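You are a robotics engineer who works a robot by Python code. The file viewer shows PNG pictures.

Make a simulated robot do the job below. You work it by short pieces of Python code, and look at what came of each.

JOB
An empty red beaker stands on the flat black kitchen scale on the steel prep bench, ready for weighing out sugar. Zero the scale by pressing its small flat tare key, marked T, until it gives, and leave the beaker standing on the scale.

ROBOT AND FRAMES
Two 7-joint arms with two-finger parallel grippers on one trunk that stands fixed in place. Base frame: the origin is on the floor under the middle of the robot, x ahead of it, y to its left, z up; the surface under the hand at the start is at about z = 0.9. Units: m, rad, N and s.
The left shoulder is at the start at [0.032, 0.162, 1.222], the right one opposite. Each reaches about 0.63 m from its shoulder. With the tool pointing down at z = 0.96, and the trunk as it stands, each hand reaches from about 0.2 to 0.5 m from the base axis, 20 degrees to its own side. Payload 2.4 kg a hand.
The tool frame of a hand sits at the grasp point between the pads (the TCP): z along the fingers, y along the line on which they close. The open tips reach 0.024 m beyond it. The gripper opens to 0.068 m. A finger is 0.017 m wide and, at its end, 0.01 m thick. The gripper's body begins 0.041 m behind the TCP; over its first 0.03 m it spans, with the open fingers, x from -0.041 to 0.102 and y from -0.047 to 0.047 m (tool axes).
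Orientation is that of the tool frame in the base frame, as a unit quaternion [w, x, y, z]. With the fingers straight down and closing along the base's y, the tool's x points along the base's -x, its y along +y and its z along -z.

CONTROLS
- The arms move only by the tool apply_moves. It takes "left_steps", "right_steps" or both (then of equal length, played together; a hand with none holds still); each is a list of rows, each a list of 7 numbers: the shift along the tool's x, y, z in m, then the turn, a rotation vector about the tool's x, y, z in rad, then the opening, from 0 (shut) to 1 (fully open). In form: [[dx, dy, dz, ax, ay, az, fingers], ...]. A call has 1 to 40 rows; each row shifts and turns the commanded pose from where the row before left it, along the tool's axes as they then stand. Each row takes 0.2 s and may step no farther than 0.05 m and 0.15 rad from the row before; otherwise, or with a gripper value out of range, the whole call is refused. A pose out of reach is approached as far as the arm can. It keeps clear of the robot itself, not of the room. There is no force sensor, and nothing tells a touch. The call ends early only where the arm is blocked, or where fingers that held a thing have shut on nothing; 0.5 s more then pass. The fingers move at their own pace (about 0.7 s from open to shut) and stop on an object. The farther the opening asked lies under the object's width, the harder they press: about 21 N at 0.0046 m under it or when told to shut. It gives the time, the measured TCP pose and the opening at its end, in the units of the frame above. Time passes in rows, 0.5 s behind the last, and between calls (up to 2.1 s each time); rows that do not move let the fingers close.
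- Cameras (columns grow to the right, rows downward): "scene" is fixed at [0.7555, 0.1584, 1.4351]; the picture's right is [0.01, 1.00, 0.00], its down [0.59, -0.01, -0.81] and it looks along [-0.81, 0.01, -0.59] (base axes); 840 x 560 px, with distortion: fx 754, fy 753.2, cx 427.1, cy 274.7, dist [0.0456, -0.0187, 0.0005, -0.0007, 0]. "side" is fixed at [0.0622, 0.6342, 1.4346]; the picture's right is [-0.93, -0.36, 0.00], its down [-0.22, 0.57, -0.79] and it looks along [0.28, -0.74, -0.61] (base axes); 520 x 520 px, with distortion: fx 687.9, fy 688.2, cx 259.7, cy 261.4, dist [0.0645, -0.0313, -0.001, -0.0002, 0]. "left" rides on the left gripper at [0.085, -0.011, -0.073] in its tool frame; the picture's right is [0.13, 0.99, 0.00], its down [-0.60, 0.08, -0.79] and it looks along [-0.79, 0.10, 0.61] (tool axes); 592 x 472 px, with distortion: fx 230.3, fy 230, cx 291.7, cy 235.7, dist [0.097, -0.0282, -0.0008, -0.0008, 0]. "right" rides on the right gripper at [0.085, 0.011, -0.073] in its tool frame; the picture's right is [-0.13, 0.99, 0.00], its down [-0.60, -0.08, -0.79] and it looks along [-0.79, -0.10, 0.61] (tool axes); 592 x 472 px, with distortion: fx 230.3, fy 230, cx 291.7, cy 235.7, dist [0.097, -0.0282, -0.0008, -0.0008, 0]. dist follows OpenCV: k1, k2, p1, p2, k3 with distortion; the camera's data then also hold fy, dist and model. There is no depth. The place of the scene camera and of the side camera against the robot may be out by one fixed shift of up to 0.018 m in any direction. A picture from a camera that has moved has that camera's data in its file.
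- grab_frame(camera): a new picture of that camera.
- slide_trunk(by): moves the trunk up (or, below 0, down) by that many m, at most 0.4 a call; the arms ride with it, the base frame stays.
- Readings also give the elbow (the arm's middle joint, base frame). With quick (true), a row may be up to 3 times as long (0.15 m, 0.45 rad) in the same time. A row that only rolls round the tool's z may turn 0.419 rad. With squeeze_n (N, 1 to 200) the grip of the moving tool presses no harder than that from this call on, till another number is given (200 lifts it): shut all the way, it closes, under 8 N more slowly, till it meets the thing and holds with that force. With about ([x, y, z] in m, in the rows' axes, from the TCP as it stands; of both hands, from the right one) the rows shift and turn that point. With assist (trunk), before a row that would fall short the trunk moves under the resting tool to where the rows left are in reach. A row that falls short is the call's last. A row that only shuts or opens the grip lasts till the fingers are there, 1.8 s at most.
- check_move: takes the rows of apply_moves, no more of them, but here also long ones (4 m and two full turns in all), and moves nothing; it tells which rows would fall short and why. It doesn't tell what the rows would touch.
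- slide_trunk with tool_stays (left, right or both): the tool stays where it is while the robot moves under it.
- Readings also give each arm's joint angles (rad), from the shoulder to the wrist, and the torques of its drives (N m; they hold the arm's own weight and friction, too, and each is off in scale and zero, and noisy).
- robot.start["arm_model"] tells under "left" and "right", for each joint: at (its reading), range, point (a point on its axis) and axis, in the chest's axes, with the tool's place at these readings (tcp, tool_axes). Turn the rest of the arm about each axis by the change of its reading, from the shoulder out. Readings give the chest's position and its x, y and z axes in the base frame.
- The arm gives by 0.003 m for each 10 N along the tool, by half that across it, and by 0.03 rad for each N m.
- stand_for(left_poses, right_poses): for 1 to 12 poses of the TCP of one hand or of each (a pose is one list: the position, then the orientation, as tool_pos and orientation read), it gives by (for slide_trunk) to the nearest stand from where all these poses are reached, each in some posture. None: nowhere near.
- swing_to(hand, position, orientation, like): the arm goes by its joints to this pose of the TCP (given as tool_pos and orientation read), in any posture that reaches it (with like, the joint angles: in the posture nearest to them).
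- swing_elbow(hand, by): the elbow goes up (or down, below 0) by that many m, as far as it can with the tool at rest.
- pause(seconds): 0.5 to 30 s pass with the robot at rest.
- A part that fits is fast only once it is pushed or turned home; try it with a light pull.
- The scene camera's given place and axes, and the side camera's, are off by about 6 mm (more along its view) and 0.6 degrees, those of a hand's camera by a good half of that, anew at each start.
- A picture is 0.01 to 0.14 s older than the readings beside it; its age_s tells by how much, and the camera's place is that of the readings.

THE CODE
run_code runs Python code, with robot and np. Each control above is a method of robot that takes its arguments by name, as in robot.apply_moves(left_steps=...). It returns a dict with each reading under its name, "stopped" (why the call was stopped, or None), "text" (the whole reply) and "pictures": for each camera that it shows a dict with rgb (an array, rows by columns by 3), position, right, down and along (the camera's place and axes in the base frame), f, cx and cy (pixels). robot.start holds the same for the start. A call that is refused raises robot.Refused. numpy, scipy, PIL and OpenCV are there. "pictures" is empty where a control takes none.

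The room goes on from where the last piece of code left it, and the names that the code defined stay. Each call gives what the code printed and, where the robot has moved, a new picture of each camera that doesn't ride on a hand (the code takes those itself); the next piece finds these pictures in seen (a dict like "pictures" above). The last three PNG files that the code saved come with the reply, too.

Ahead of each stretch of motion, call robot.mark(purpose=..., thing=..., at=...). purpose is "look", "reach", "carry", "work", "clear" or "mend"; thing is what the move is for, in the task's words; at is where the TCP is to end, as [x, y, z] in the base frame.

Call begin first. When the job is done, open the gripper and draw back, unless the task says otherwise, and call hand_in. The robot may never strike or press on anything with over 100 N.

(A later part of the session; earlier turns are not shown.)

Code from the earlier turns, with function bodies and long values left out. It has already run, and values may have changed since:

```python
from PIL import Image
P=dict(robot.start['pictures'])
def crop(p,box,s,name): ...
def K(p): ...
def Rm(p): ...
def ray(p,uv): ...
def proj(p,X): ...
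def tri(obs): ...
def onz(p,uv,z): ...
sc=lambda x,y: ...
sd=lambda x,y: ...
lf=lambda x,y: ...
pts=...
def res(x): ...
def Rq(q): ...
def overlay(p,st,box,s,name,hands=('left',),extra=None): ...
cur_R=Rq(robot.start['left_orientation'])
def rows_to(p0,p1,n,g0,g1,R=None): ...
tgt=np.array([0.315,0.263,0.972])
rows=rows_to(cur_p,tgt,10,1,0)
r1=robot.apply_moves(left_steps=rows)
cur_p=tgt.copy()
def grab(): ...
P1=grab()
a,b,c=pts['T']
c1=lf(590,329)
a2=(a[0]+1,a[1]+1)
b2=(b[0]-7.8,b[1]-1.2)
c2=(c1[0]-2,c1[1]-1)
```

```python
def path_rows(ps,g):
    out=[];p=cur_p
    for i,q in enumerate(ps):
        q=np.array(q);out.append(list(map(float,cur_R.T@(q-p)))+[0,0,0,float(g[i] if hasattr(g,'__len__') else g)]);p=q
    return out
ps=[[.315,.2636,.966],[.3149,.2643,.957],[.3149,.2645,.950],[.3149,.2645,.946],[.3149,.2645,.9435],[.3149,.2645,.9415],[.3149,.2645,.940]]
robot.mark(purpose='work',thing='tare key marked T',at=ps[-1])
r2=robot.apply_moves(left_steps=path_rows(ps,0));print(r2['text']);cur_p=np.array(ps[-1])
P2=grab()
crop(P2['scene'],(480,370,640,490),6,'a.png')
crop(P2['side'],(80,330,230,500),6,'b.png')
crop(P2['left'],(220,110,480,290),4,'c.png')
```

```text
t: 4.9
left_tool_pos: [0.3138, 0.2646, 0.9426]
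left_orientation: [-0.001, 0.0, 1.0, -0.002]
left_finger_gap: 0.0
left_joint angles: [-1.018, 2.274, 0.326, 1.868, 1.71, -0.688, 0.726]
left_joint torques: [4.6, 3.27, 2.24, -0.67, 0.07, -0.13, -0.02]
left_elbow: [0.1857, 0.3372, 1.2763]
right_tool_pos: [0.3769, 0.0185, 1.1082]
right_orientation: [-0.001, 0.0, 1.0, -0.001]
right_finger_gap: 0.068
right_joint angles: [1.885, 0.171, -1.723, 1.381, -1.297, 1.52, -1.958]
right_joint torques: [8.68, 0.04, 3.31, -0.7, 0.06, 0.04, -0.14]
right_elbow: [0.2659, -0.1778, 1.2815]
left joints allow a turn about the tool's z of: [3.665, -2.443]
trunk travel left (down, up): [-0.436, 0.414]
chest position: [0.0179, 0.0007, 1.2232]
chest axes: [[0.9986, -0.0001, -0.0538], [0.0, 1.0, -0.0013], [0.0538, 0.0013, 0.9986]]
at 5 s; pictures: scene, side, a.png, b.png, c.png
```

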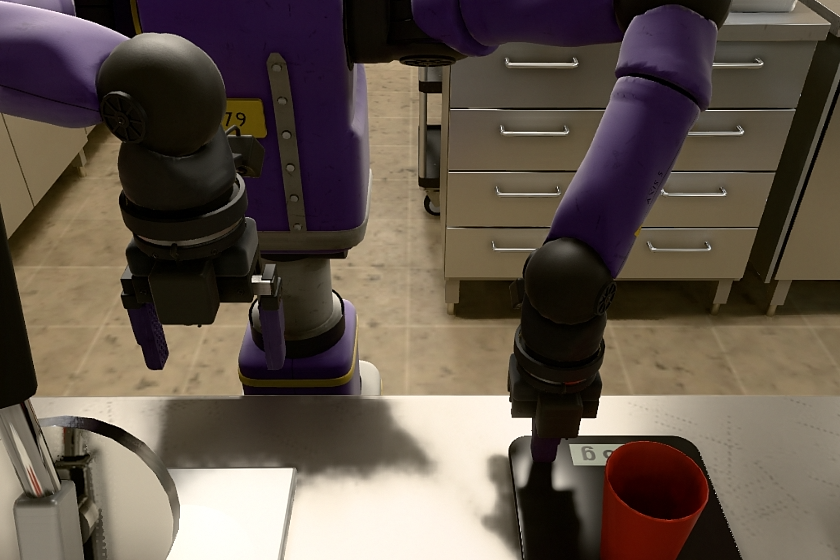

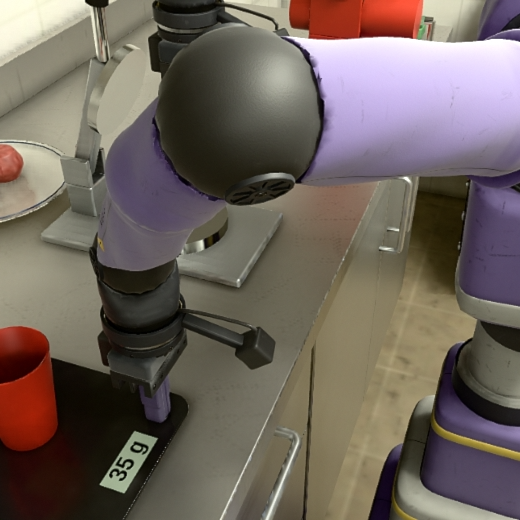

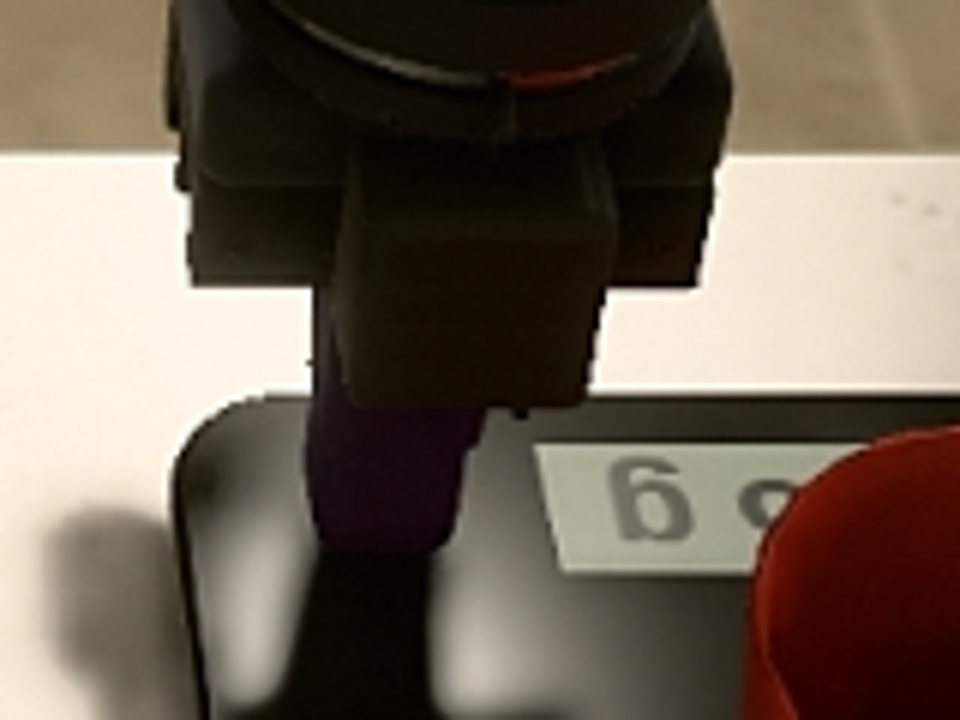

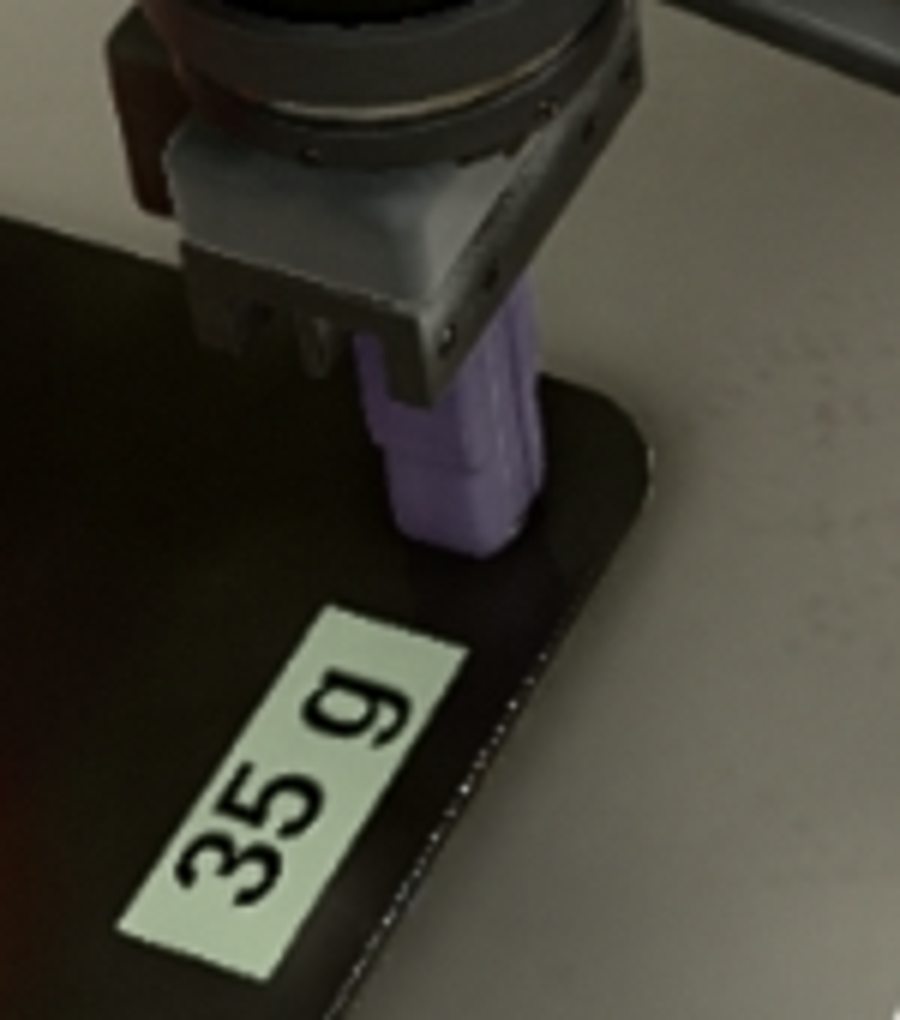

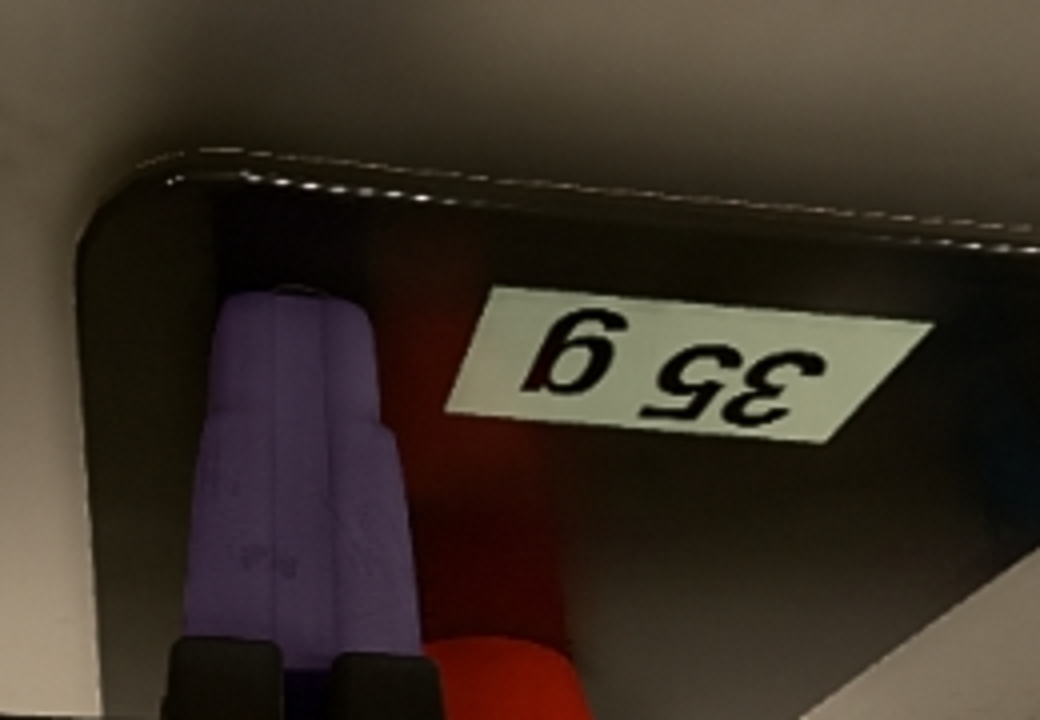

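```python
l2=lambda x,y:(220+(x+.5)/4-.5,110+(y+.5)/4-.5)
l1=lambda x,y:(250+(x+.5)/10-.5,130+(y+.5)/10-.5)
for n,u1,u2 in (('dnr',l1(886,190),l2(492,285)),('dfr',l1(781,517),l2(444,411)),('key edge',l1(455,220),l2(298,288))):
    print(n,onz(P1['left'],u1,.918),onz(P2['left'],u2,.918))
def cropg(p,box,s,name,g=0.5):
    im=Image.fromarray((255*(p['rgb']/255.)**g).astype(np.uint8)).crop(box); im.resize((im.width*s,im.height*s),Image.BICUBIC).save(name)
cropg(P1['left'],(270,140,320,190),18,'a.png')
cropg(P2['left'],(270,165,320,215),18,'b.png')
cropg(P2['side'],(135,385,185,430),18,'c.png')
```

```text
dnr [0.3025 0.2904 0.918 ] [0.3038 0.2909 0.918 ]
dfr [0.327  0.2904 0.918 ] [0.3278 0.291  0.918 ]
key edge [0.3077 0.265  0.918 ] [0.3074 0.2657 0.918 ]
at 5 s; pictures: a.png, b.png, c.png
```

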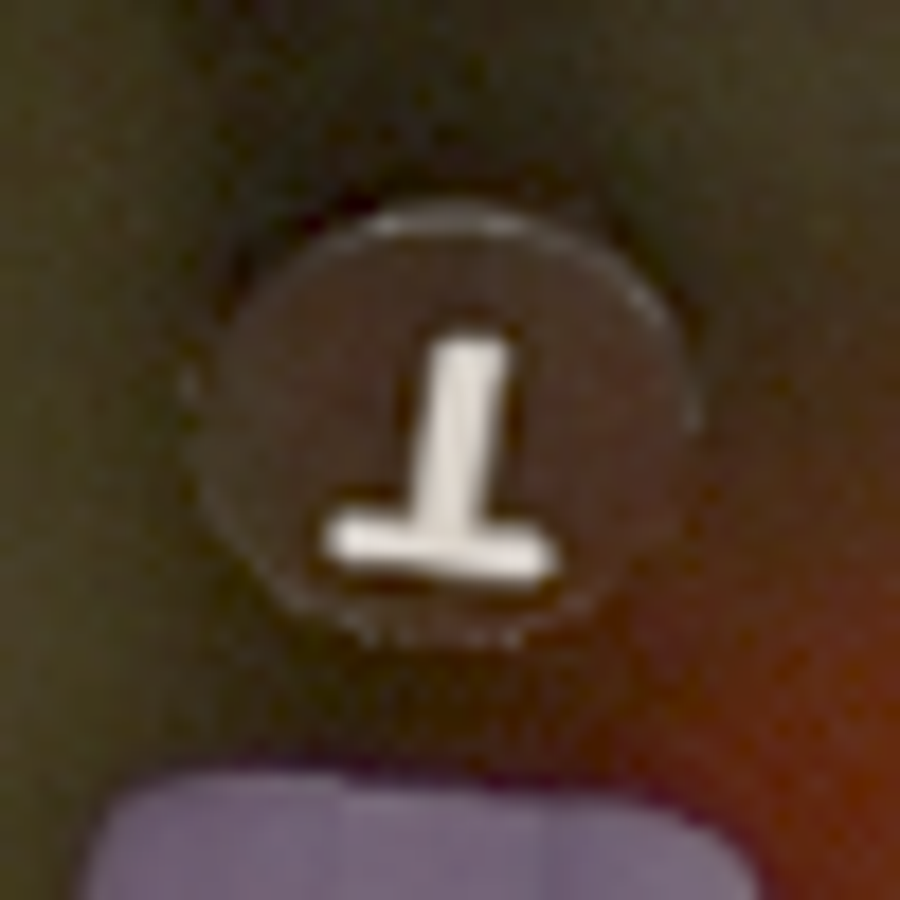

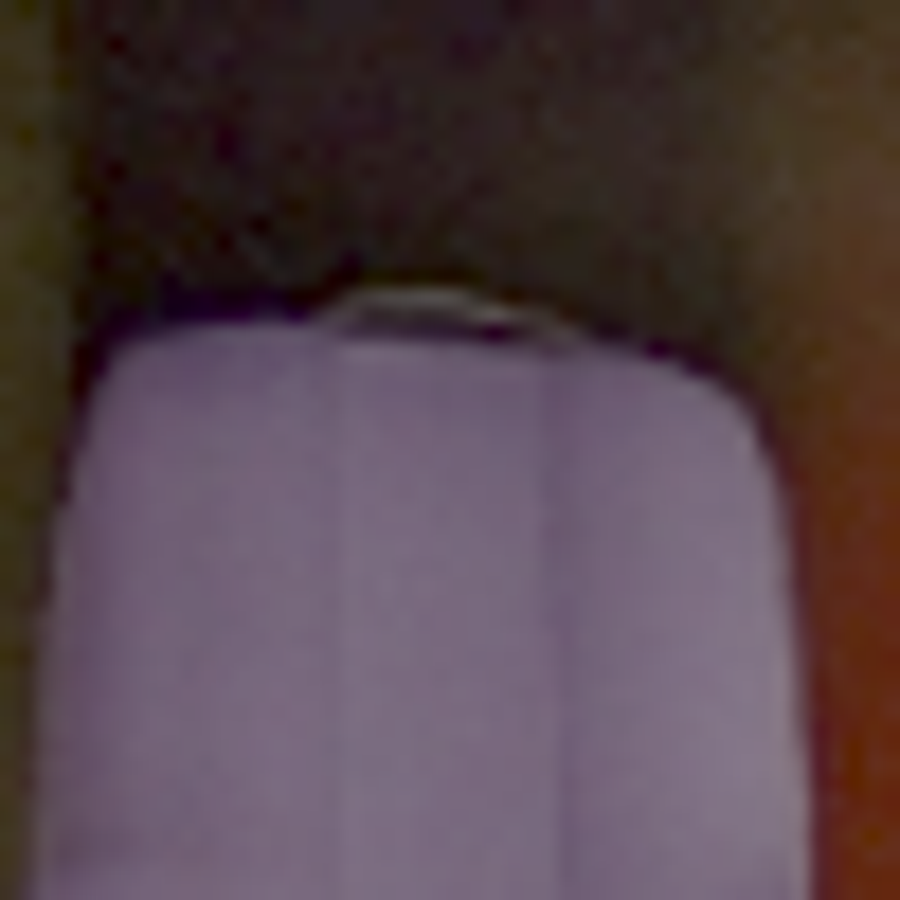

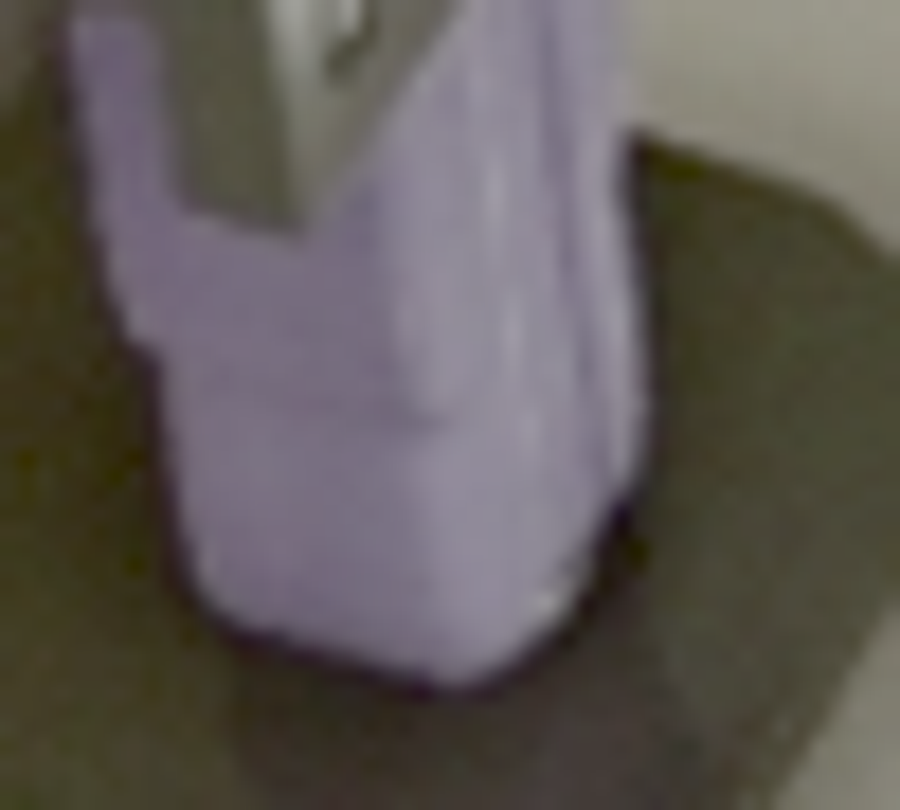

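```python
ps=[[.3149,.2645,.939],[.3149,.2645,.938]]
robot.mark(purpose='work',thing='tare key marked T',at=ps[-1])
r3=robot.apply_moves(left_steps=path_rows(ps,0));print(r3['text']);cur_p=np.array(ps[-1])
P3=grab()
cropg(P3['left'],(270,165,320,215),18,'b.png')
cropg(P3['side'],(135,385,185,430),18,'a.png')
crop(P3['left'],(220,110,480,290),4,'c.png')
```

```text
t: 5.4
left_tool_pos: [0.3138, 0.2646, 0.9425]
left_orientation: [-0.001, 0.0, 1.0, -0.002]
left_finger_gap: 0.0
left_joint angles: [-1.021, 2.276, 0.33, 1.864, 1.714, -0.688, 0.724]
left_joint torques: [2.74, 3.13, 1.34, -0.06, 0.07, 0.08, -0.03]
left_elbow: [0.1844, 0.3422, 1.2768]
right_tool_pos: [0.3766, 0.0184, 1.1082]
right_orientation: [-0.001, 0.0, 1.0, -0.001]
right_finger_gap: 0.068
right_joint angles: [1.883, 0.169, -1.723, 1.377, -1.297, 1.52, -1.96]
right_joint torques: [8.56, 0.07, 3.18, -0.74, 0.06, 0.01, -0.15]
right_elbow: [0.2625, -0.1748, 1.2804]
left joints allow a turn about the tool's z of: [3.665, -2.443]
trunk travel left (down, up): [-0.436, 0.414]
chest position: [0.0161, 0.0015, 1.2232]
chest axes: [[0.9986, 0.0, -0.0532], [-0.0001, 1.0, -0.001], [0.0532, 0.0011, 0.9986]]
at 5 s; pictures: scene, side, b.png, a.png, c.png
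```

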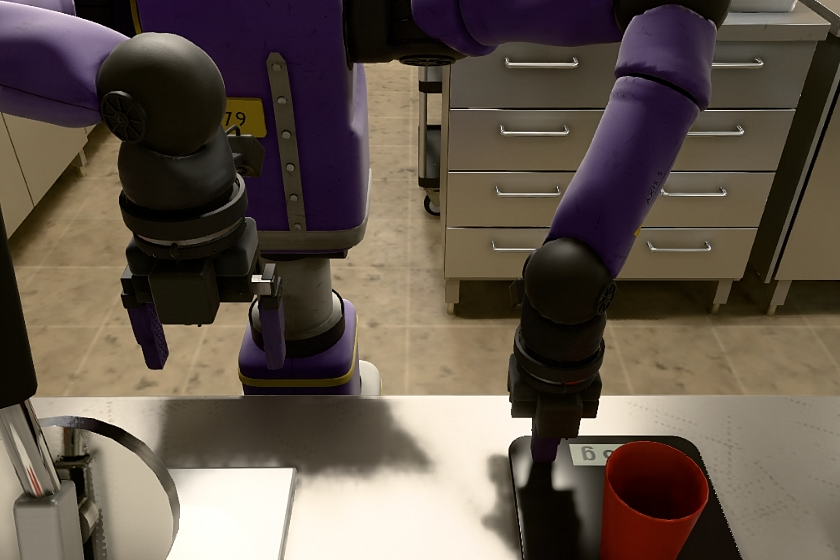

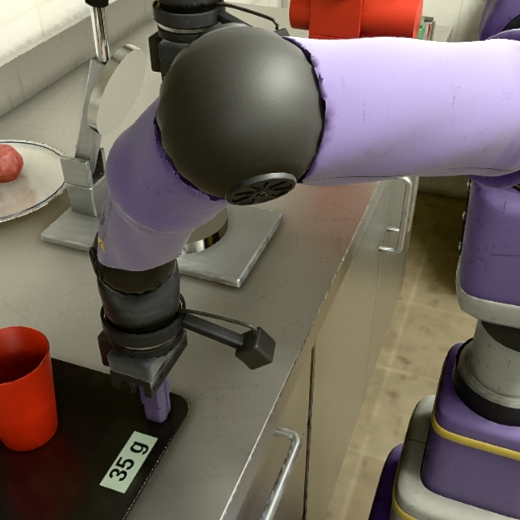

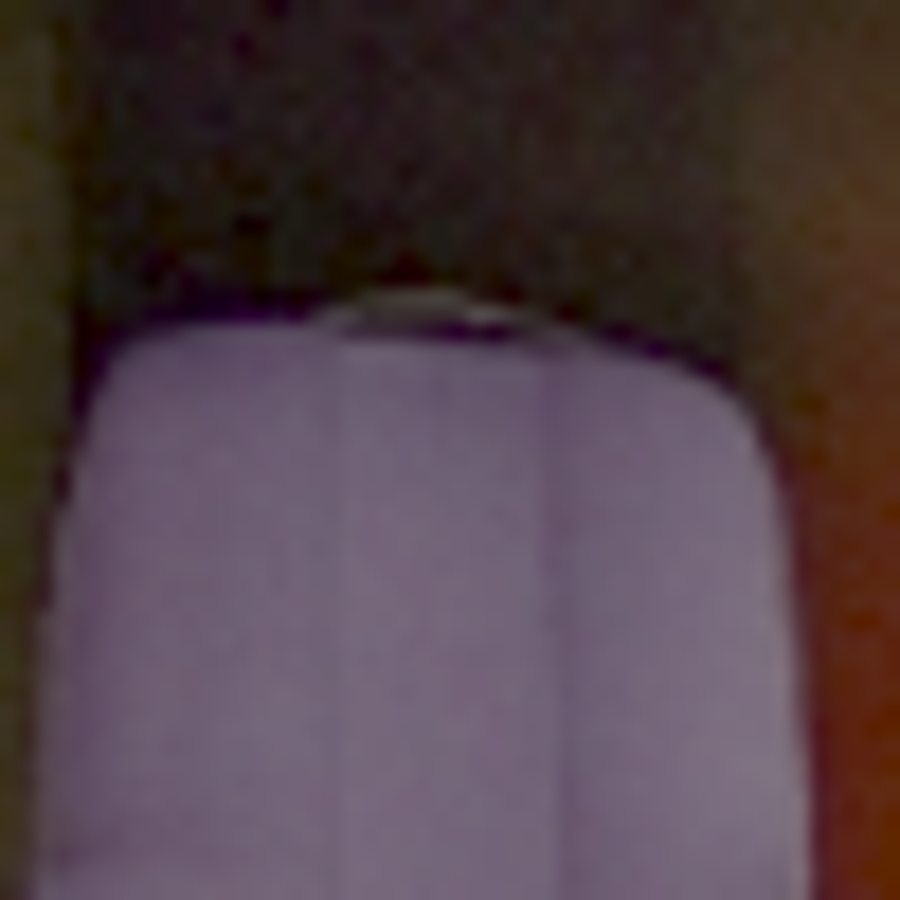

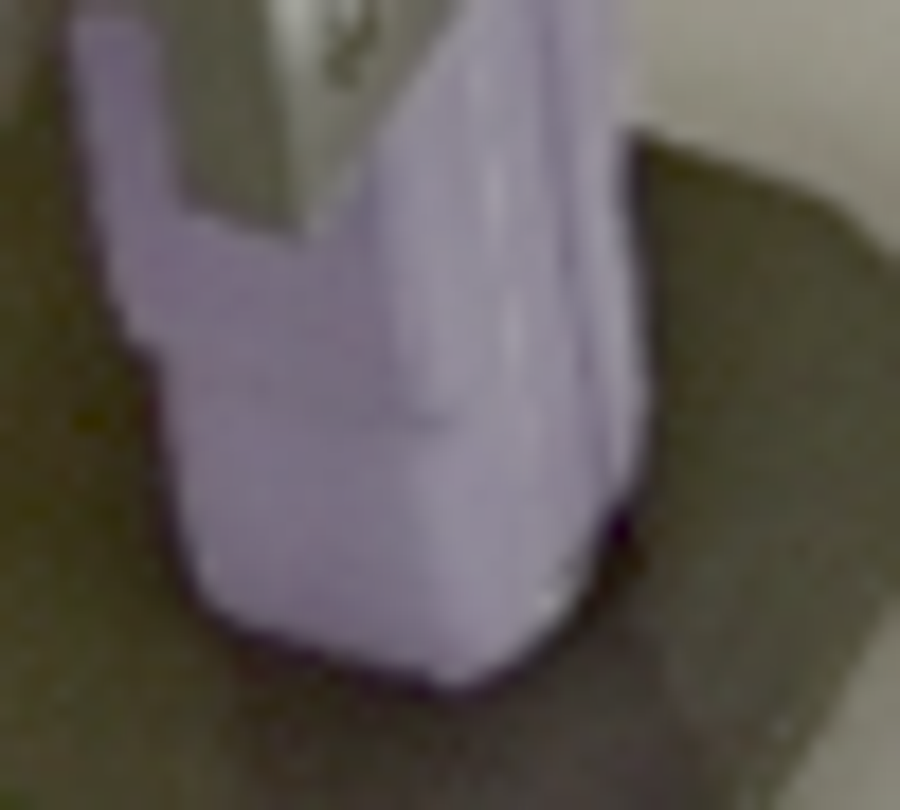

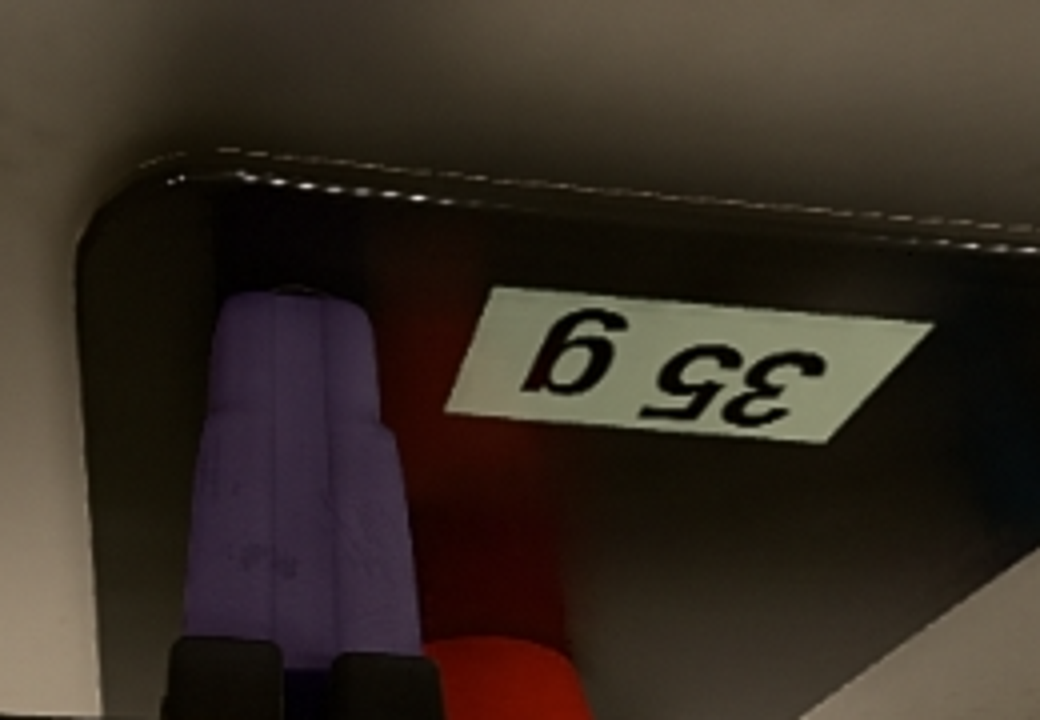

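```python
tgt=np.array([.3149,.2645,.985])
robot.mark(purpose='clear',thing='tare key marked T',at=tgt.tolist())
r4=robot.apply_moves(left_steps=rows_to(cur_p,tgt,4,0,0));print(r4['text']);cur_p=tgt.copy()
P4=grab()
crop(P4['left'],(0,0,592,472),2,'c.png')
```

```text
t: 6.7
left_tool_pos: [0.313, 0.2657, 0.9862]
left_orientation: [-0.002, 0.0, 1.0, -0.002]
left_finger_gap: 0.0
left_joint angles: [-0.826, 2.22, 0.309, 1.95, 1.773, -0.826, 0.686]
left_joint torques: [7.29, 3.9, 3.78, -0.74, -0.04, -0.13, 0.08]
left_elbow: [0.1658, 0.348, 1.3022]
right_tool_pos: [0.3772, 0.0188, 1.1081]
right_orientation: [-0.001, 0.0, 1.0, -0.001]
right_finger_gap: 0.068
right_joint angles: [1.885, 0.173, -1.723, 1.382, -1.297, 1.52, -1.958]
right_joint torques: [9.27, 0.95, 3.25, -0.31, 0.04, -0.02, -0.07]
right_elbow: [0.2635, -0.1759, 1.2811]
left joints allow a turn about the tool's z of: [3.665, -2.443]
trunk travel left (down, up): [-0.436, 0.414]
chest position: [0.0187, 0.0018, 1.2226]
chest axes: [[0.9985, -0.0001, -0.0542], [0.0, 1.0, -0.0018], [0.0542, 0.0018, 0.9985]]
at 7 s; pictures: scene, side, c.png
```

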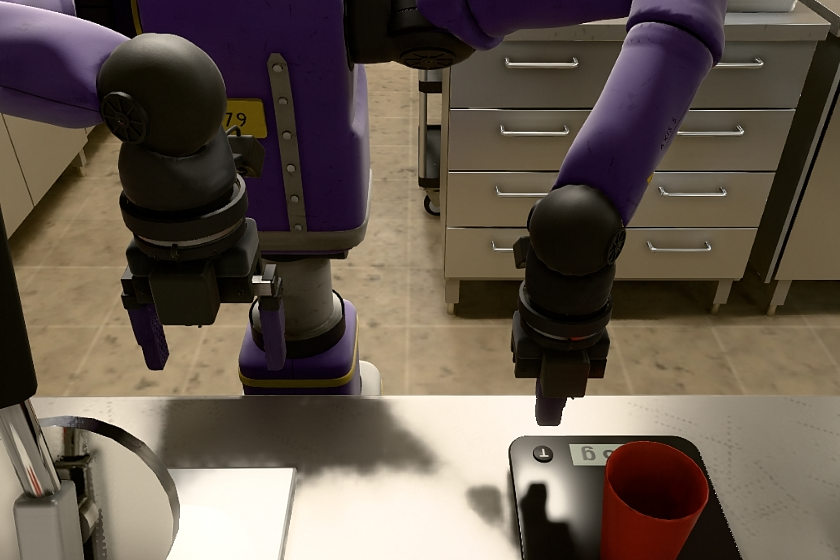

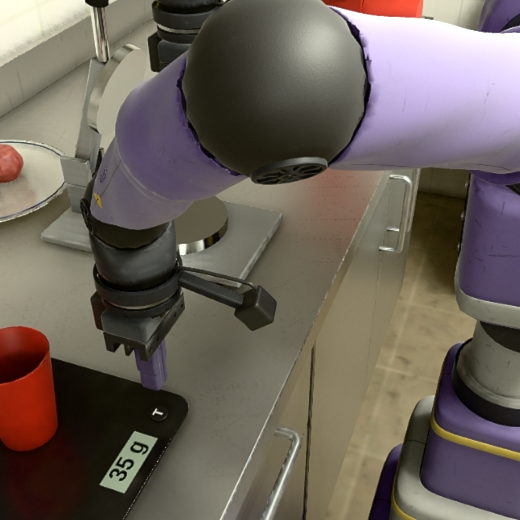

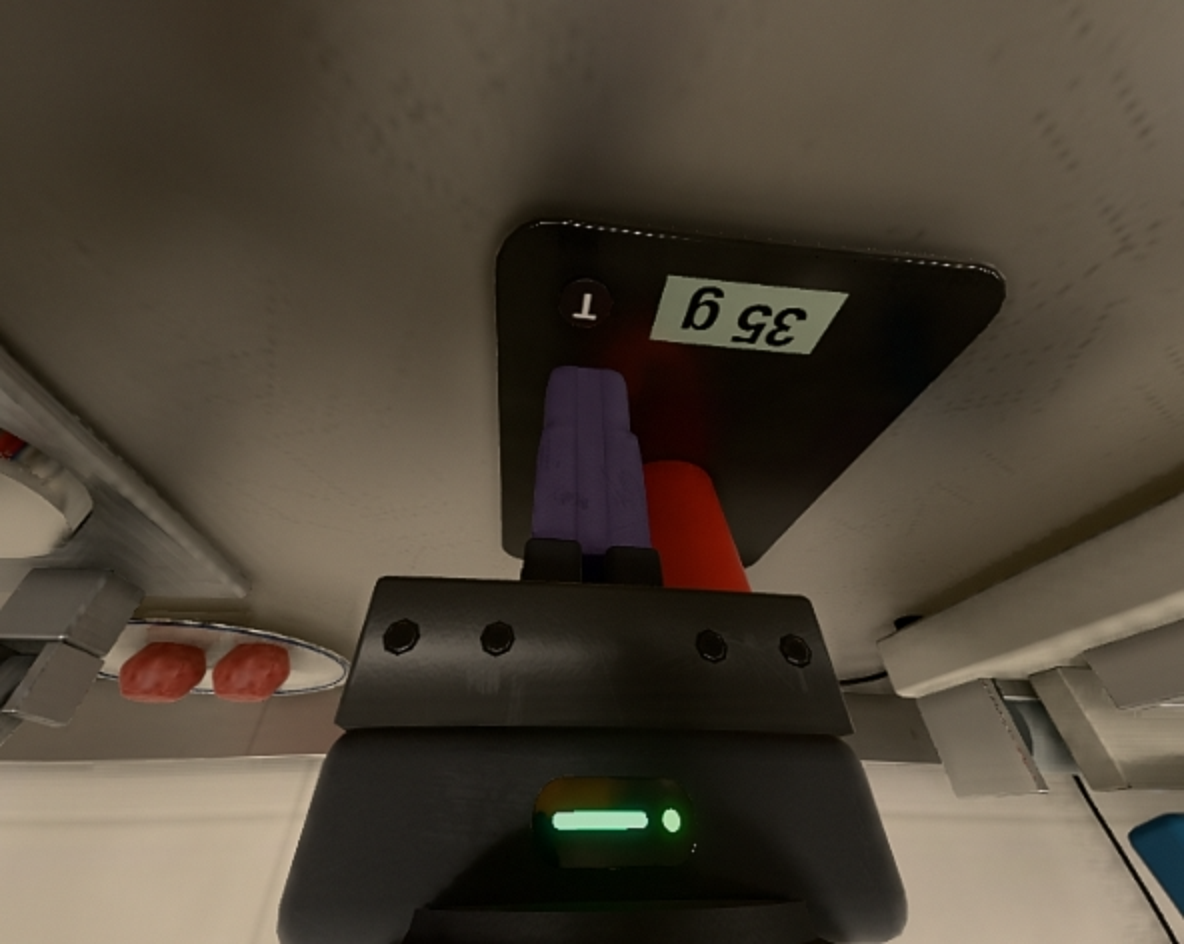

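```python
r5=robot.pause(seconds=2)
P5=grab()
crop(P5['left'],(220,100,520,280),4,'c.png')
crop(P5['scene'],(520,430,570,475),18,'a.png')
cropg(P5['side'],(135,385,185,430),18,'b.png')
```

```text
at 9 s; pictures: scene, side, c.png, a.png, b.png
```

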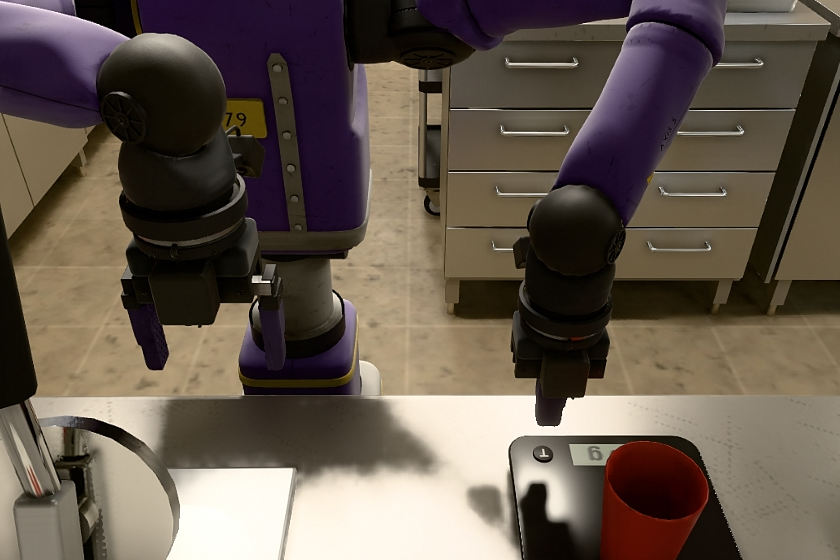

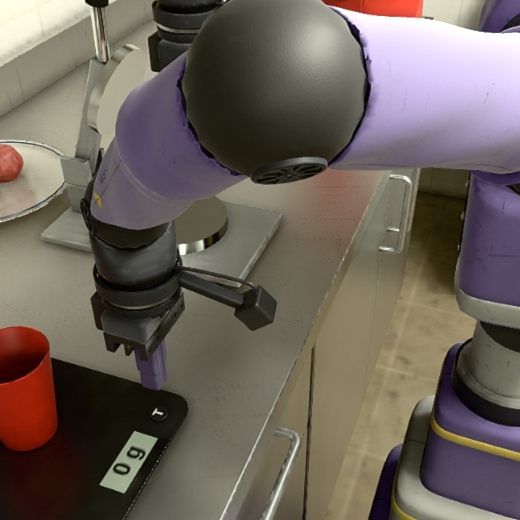

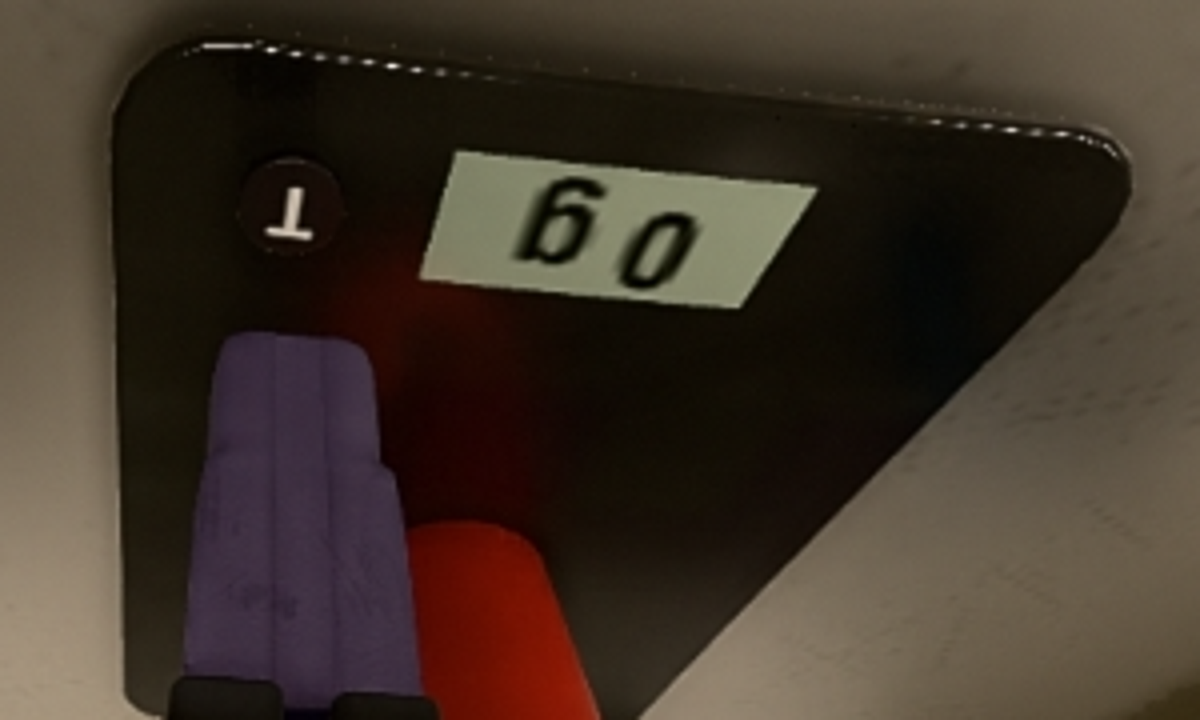

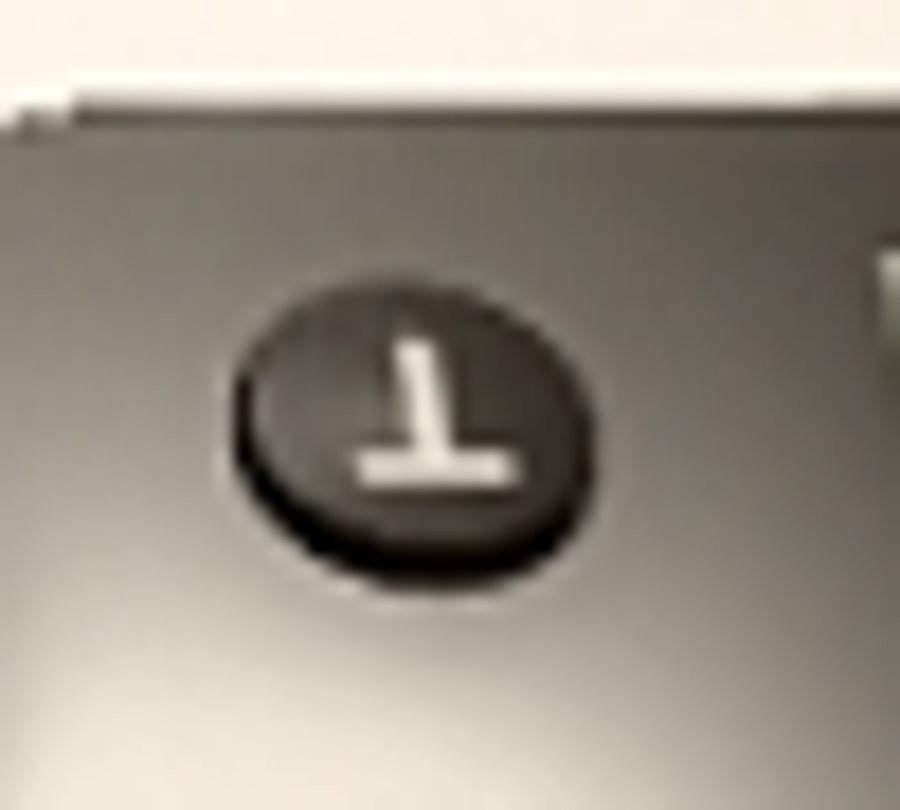

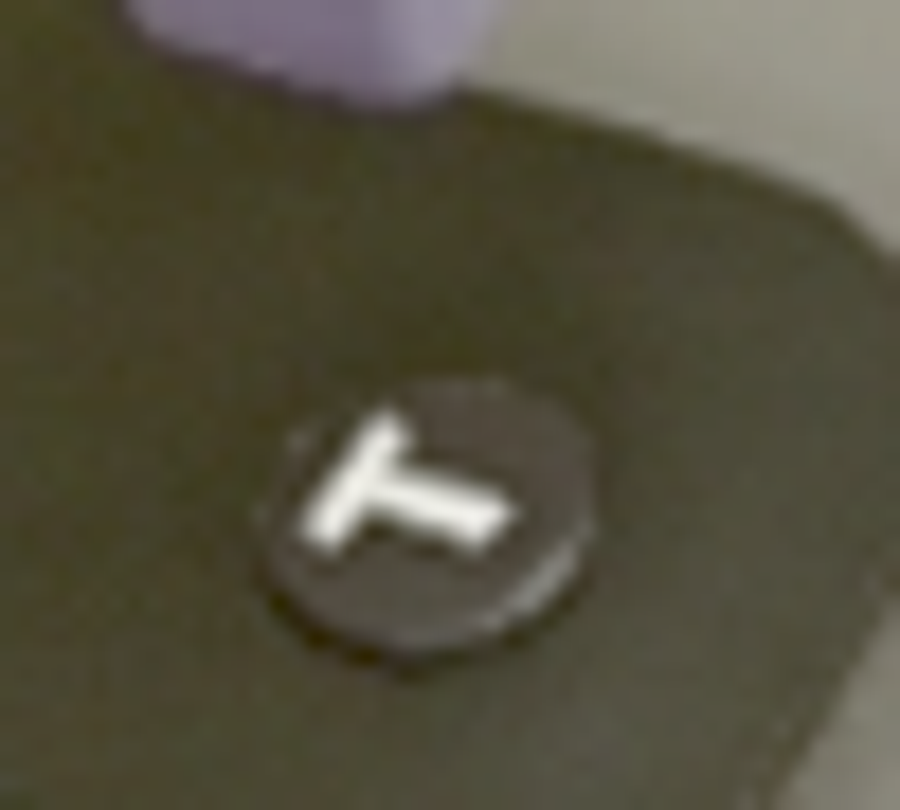

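```python
tgt=np.array([.295,.2645,1.11])
robot.mark(purpose='clear',thing='kitchen scale',at=tgt.tolist())
r6=robot.apply_moves(left_steps=rows_to(cur_p,tgt,7,0,1));print(r6['text']);cur_p=tgt.copy()
P6=grab()
crop(P6['left'],(0,0,592,472),2,'c.png')
```

```text
t: 10.5
left_tool_pos: [0.292, 0.2649, 1.1116]
left_orientation: [-0.001, 0.001, 1.0, -0.001]
left_finger_gap: 0.068
left_joint angles: [-0.267, 2.112, 0.272, 2.079, 1.986, -1.255, 0.6]
left_joint torques: [4.7, 7.69, 5.01, -2.27, 0.04, -0.12, -0.01]
left_elbow: [0.0969, 0.3649, 1.3373]
right_tool_pos: [0.3772, 0.0186, 1.1081]
right_orientation: [-0.001, 0.0, 1.0, -0.001]
right_finger_gap: 0.068
right_joint angles: [1.885, 0.173, -1.723, 1.381, -1.297, 1.52, -1.96]
right_joint torques: [9.34, 0.5, 3.28, -0.25, 0.07, -0.01, -0.08]
right_elbow: [0.2635, -0.1759, 1.2811]
left joints allow a turn about the tool's z of: [3.665, -2.618]
trunk travel left (down, up): [-0.436, 0.414]
chest position: [0.0182, 0.0018, 1.2226]
chest axes: [[0.9986, -0.0001, -0.0538], [0.0, 1.0, -0.0018], [0.0538, 0.0018, 0.9986]]
at 10 s; pictures: scene, side, c.png
```

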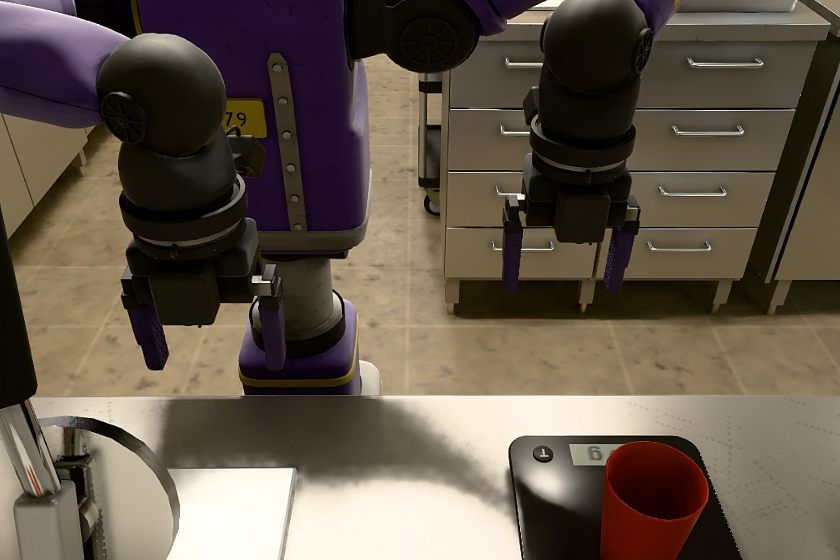

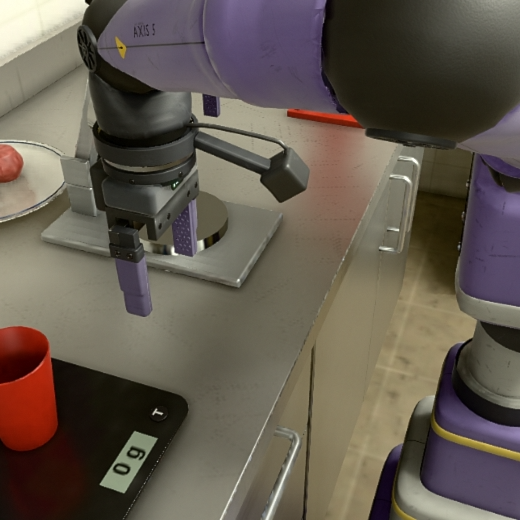

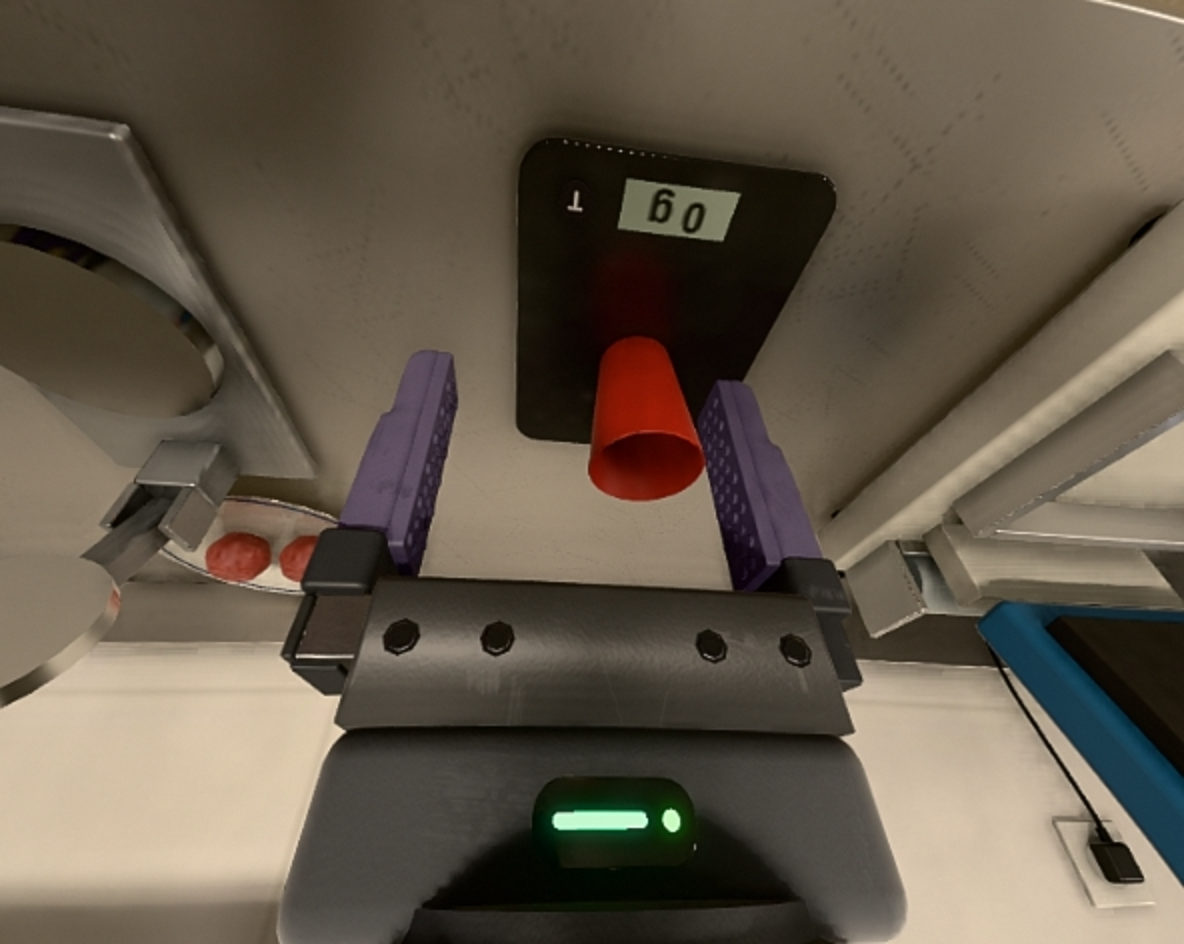

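Request:
hand_in()

```text
Handed in.
```

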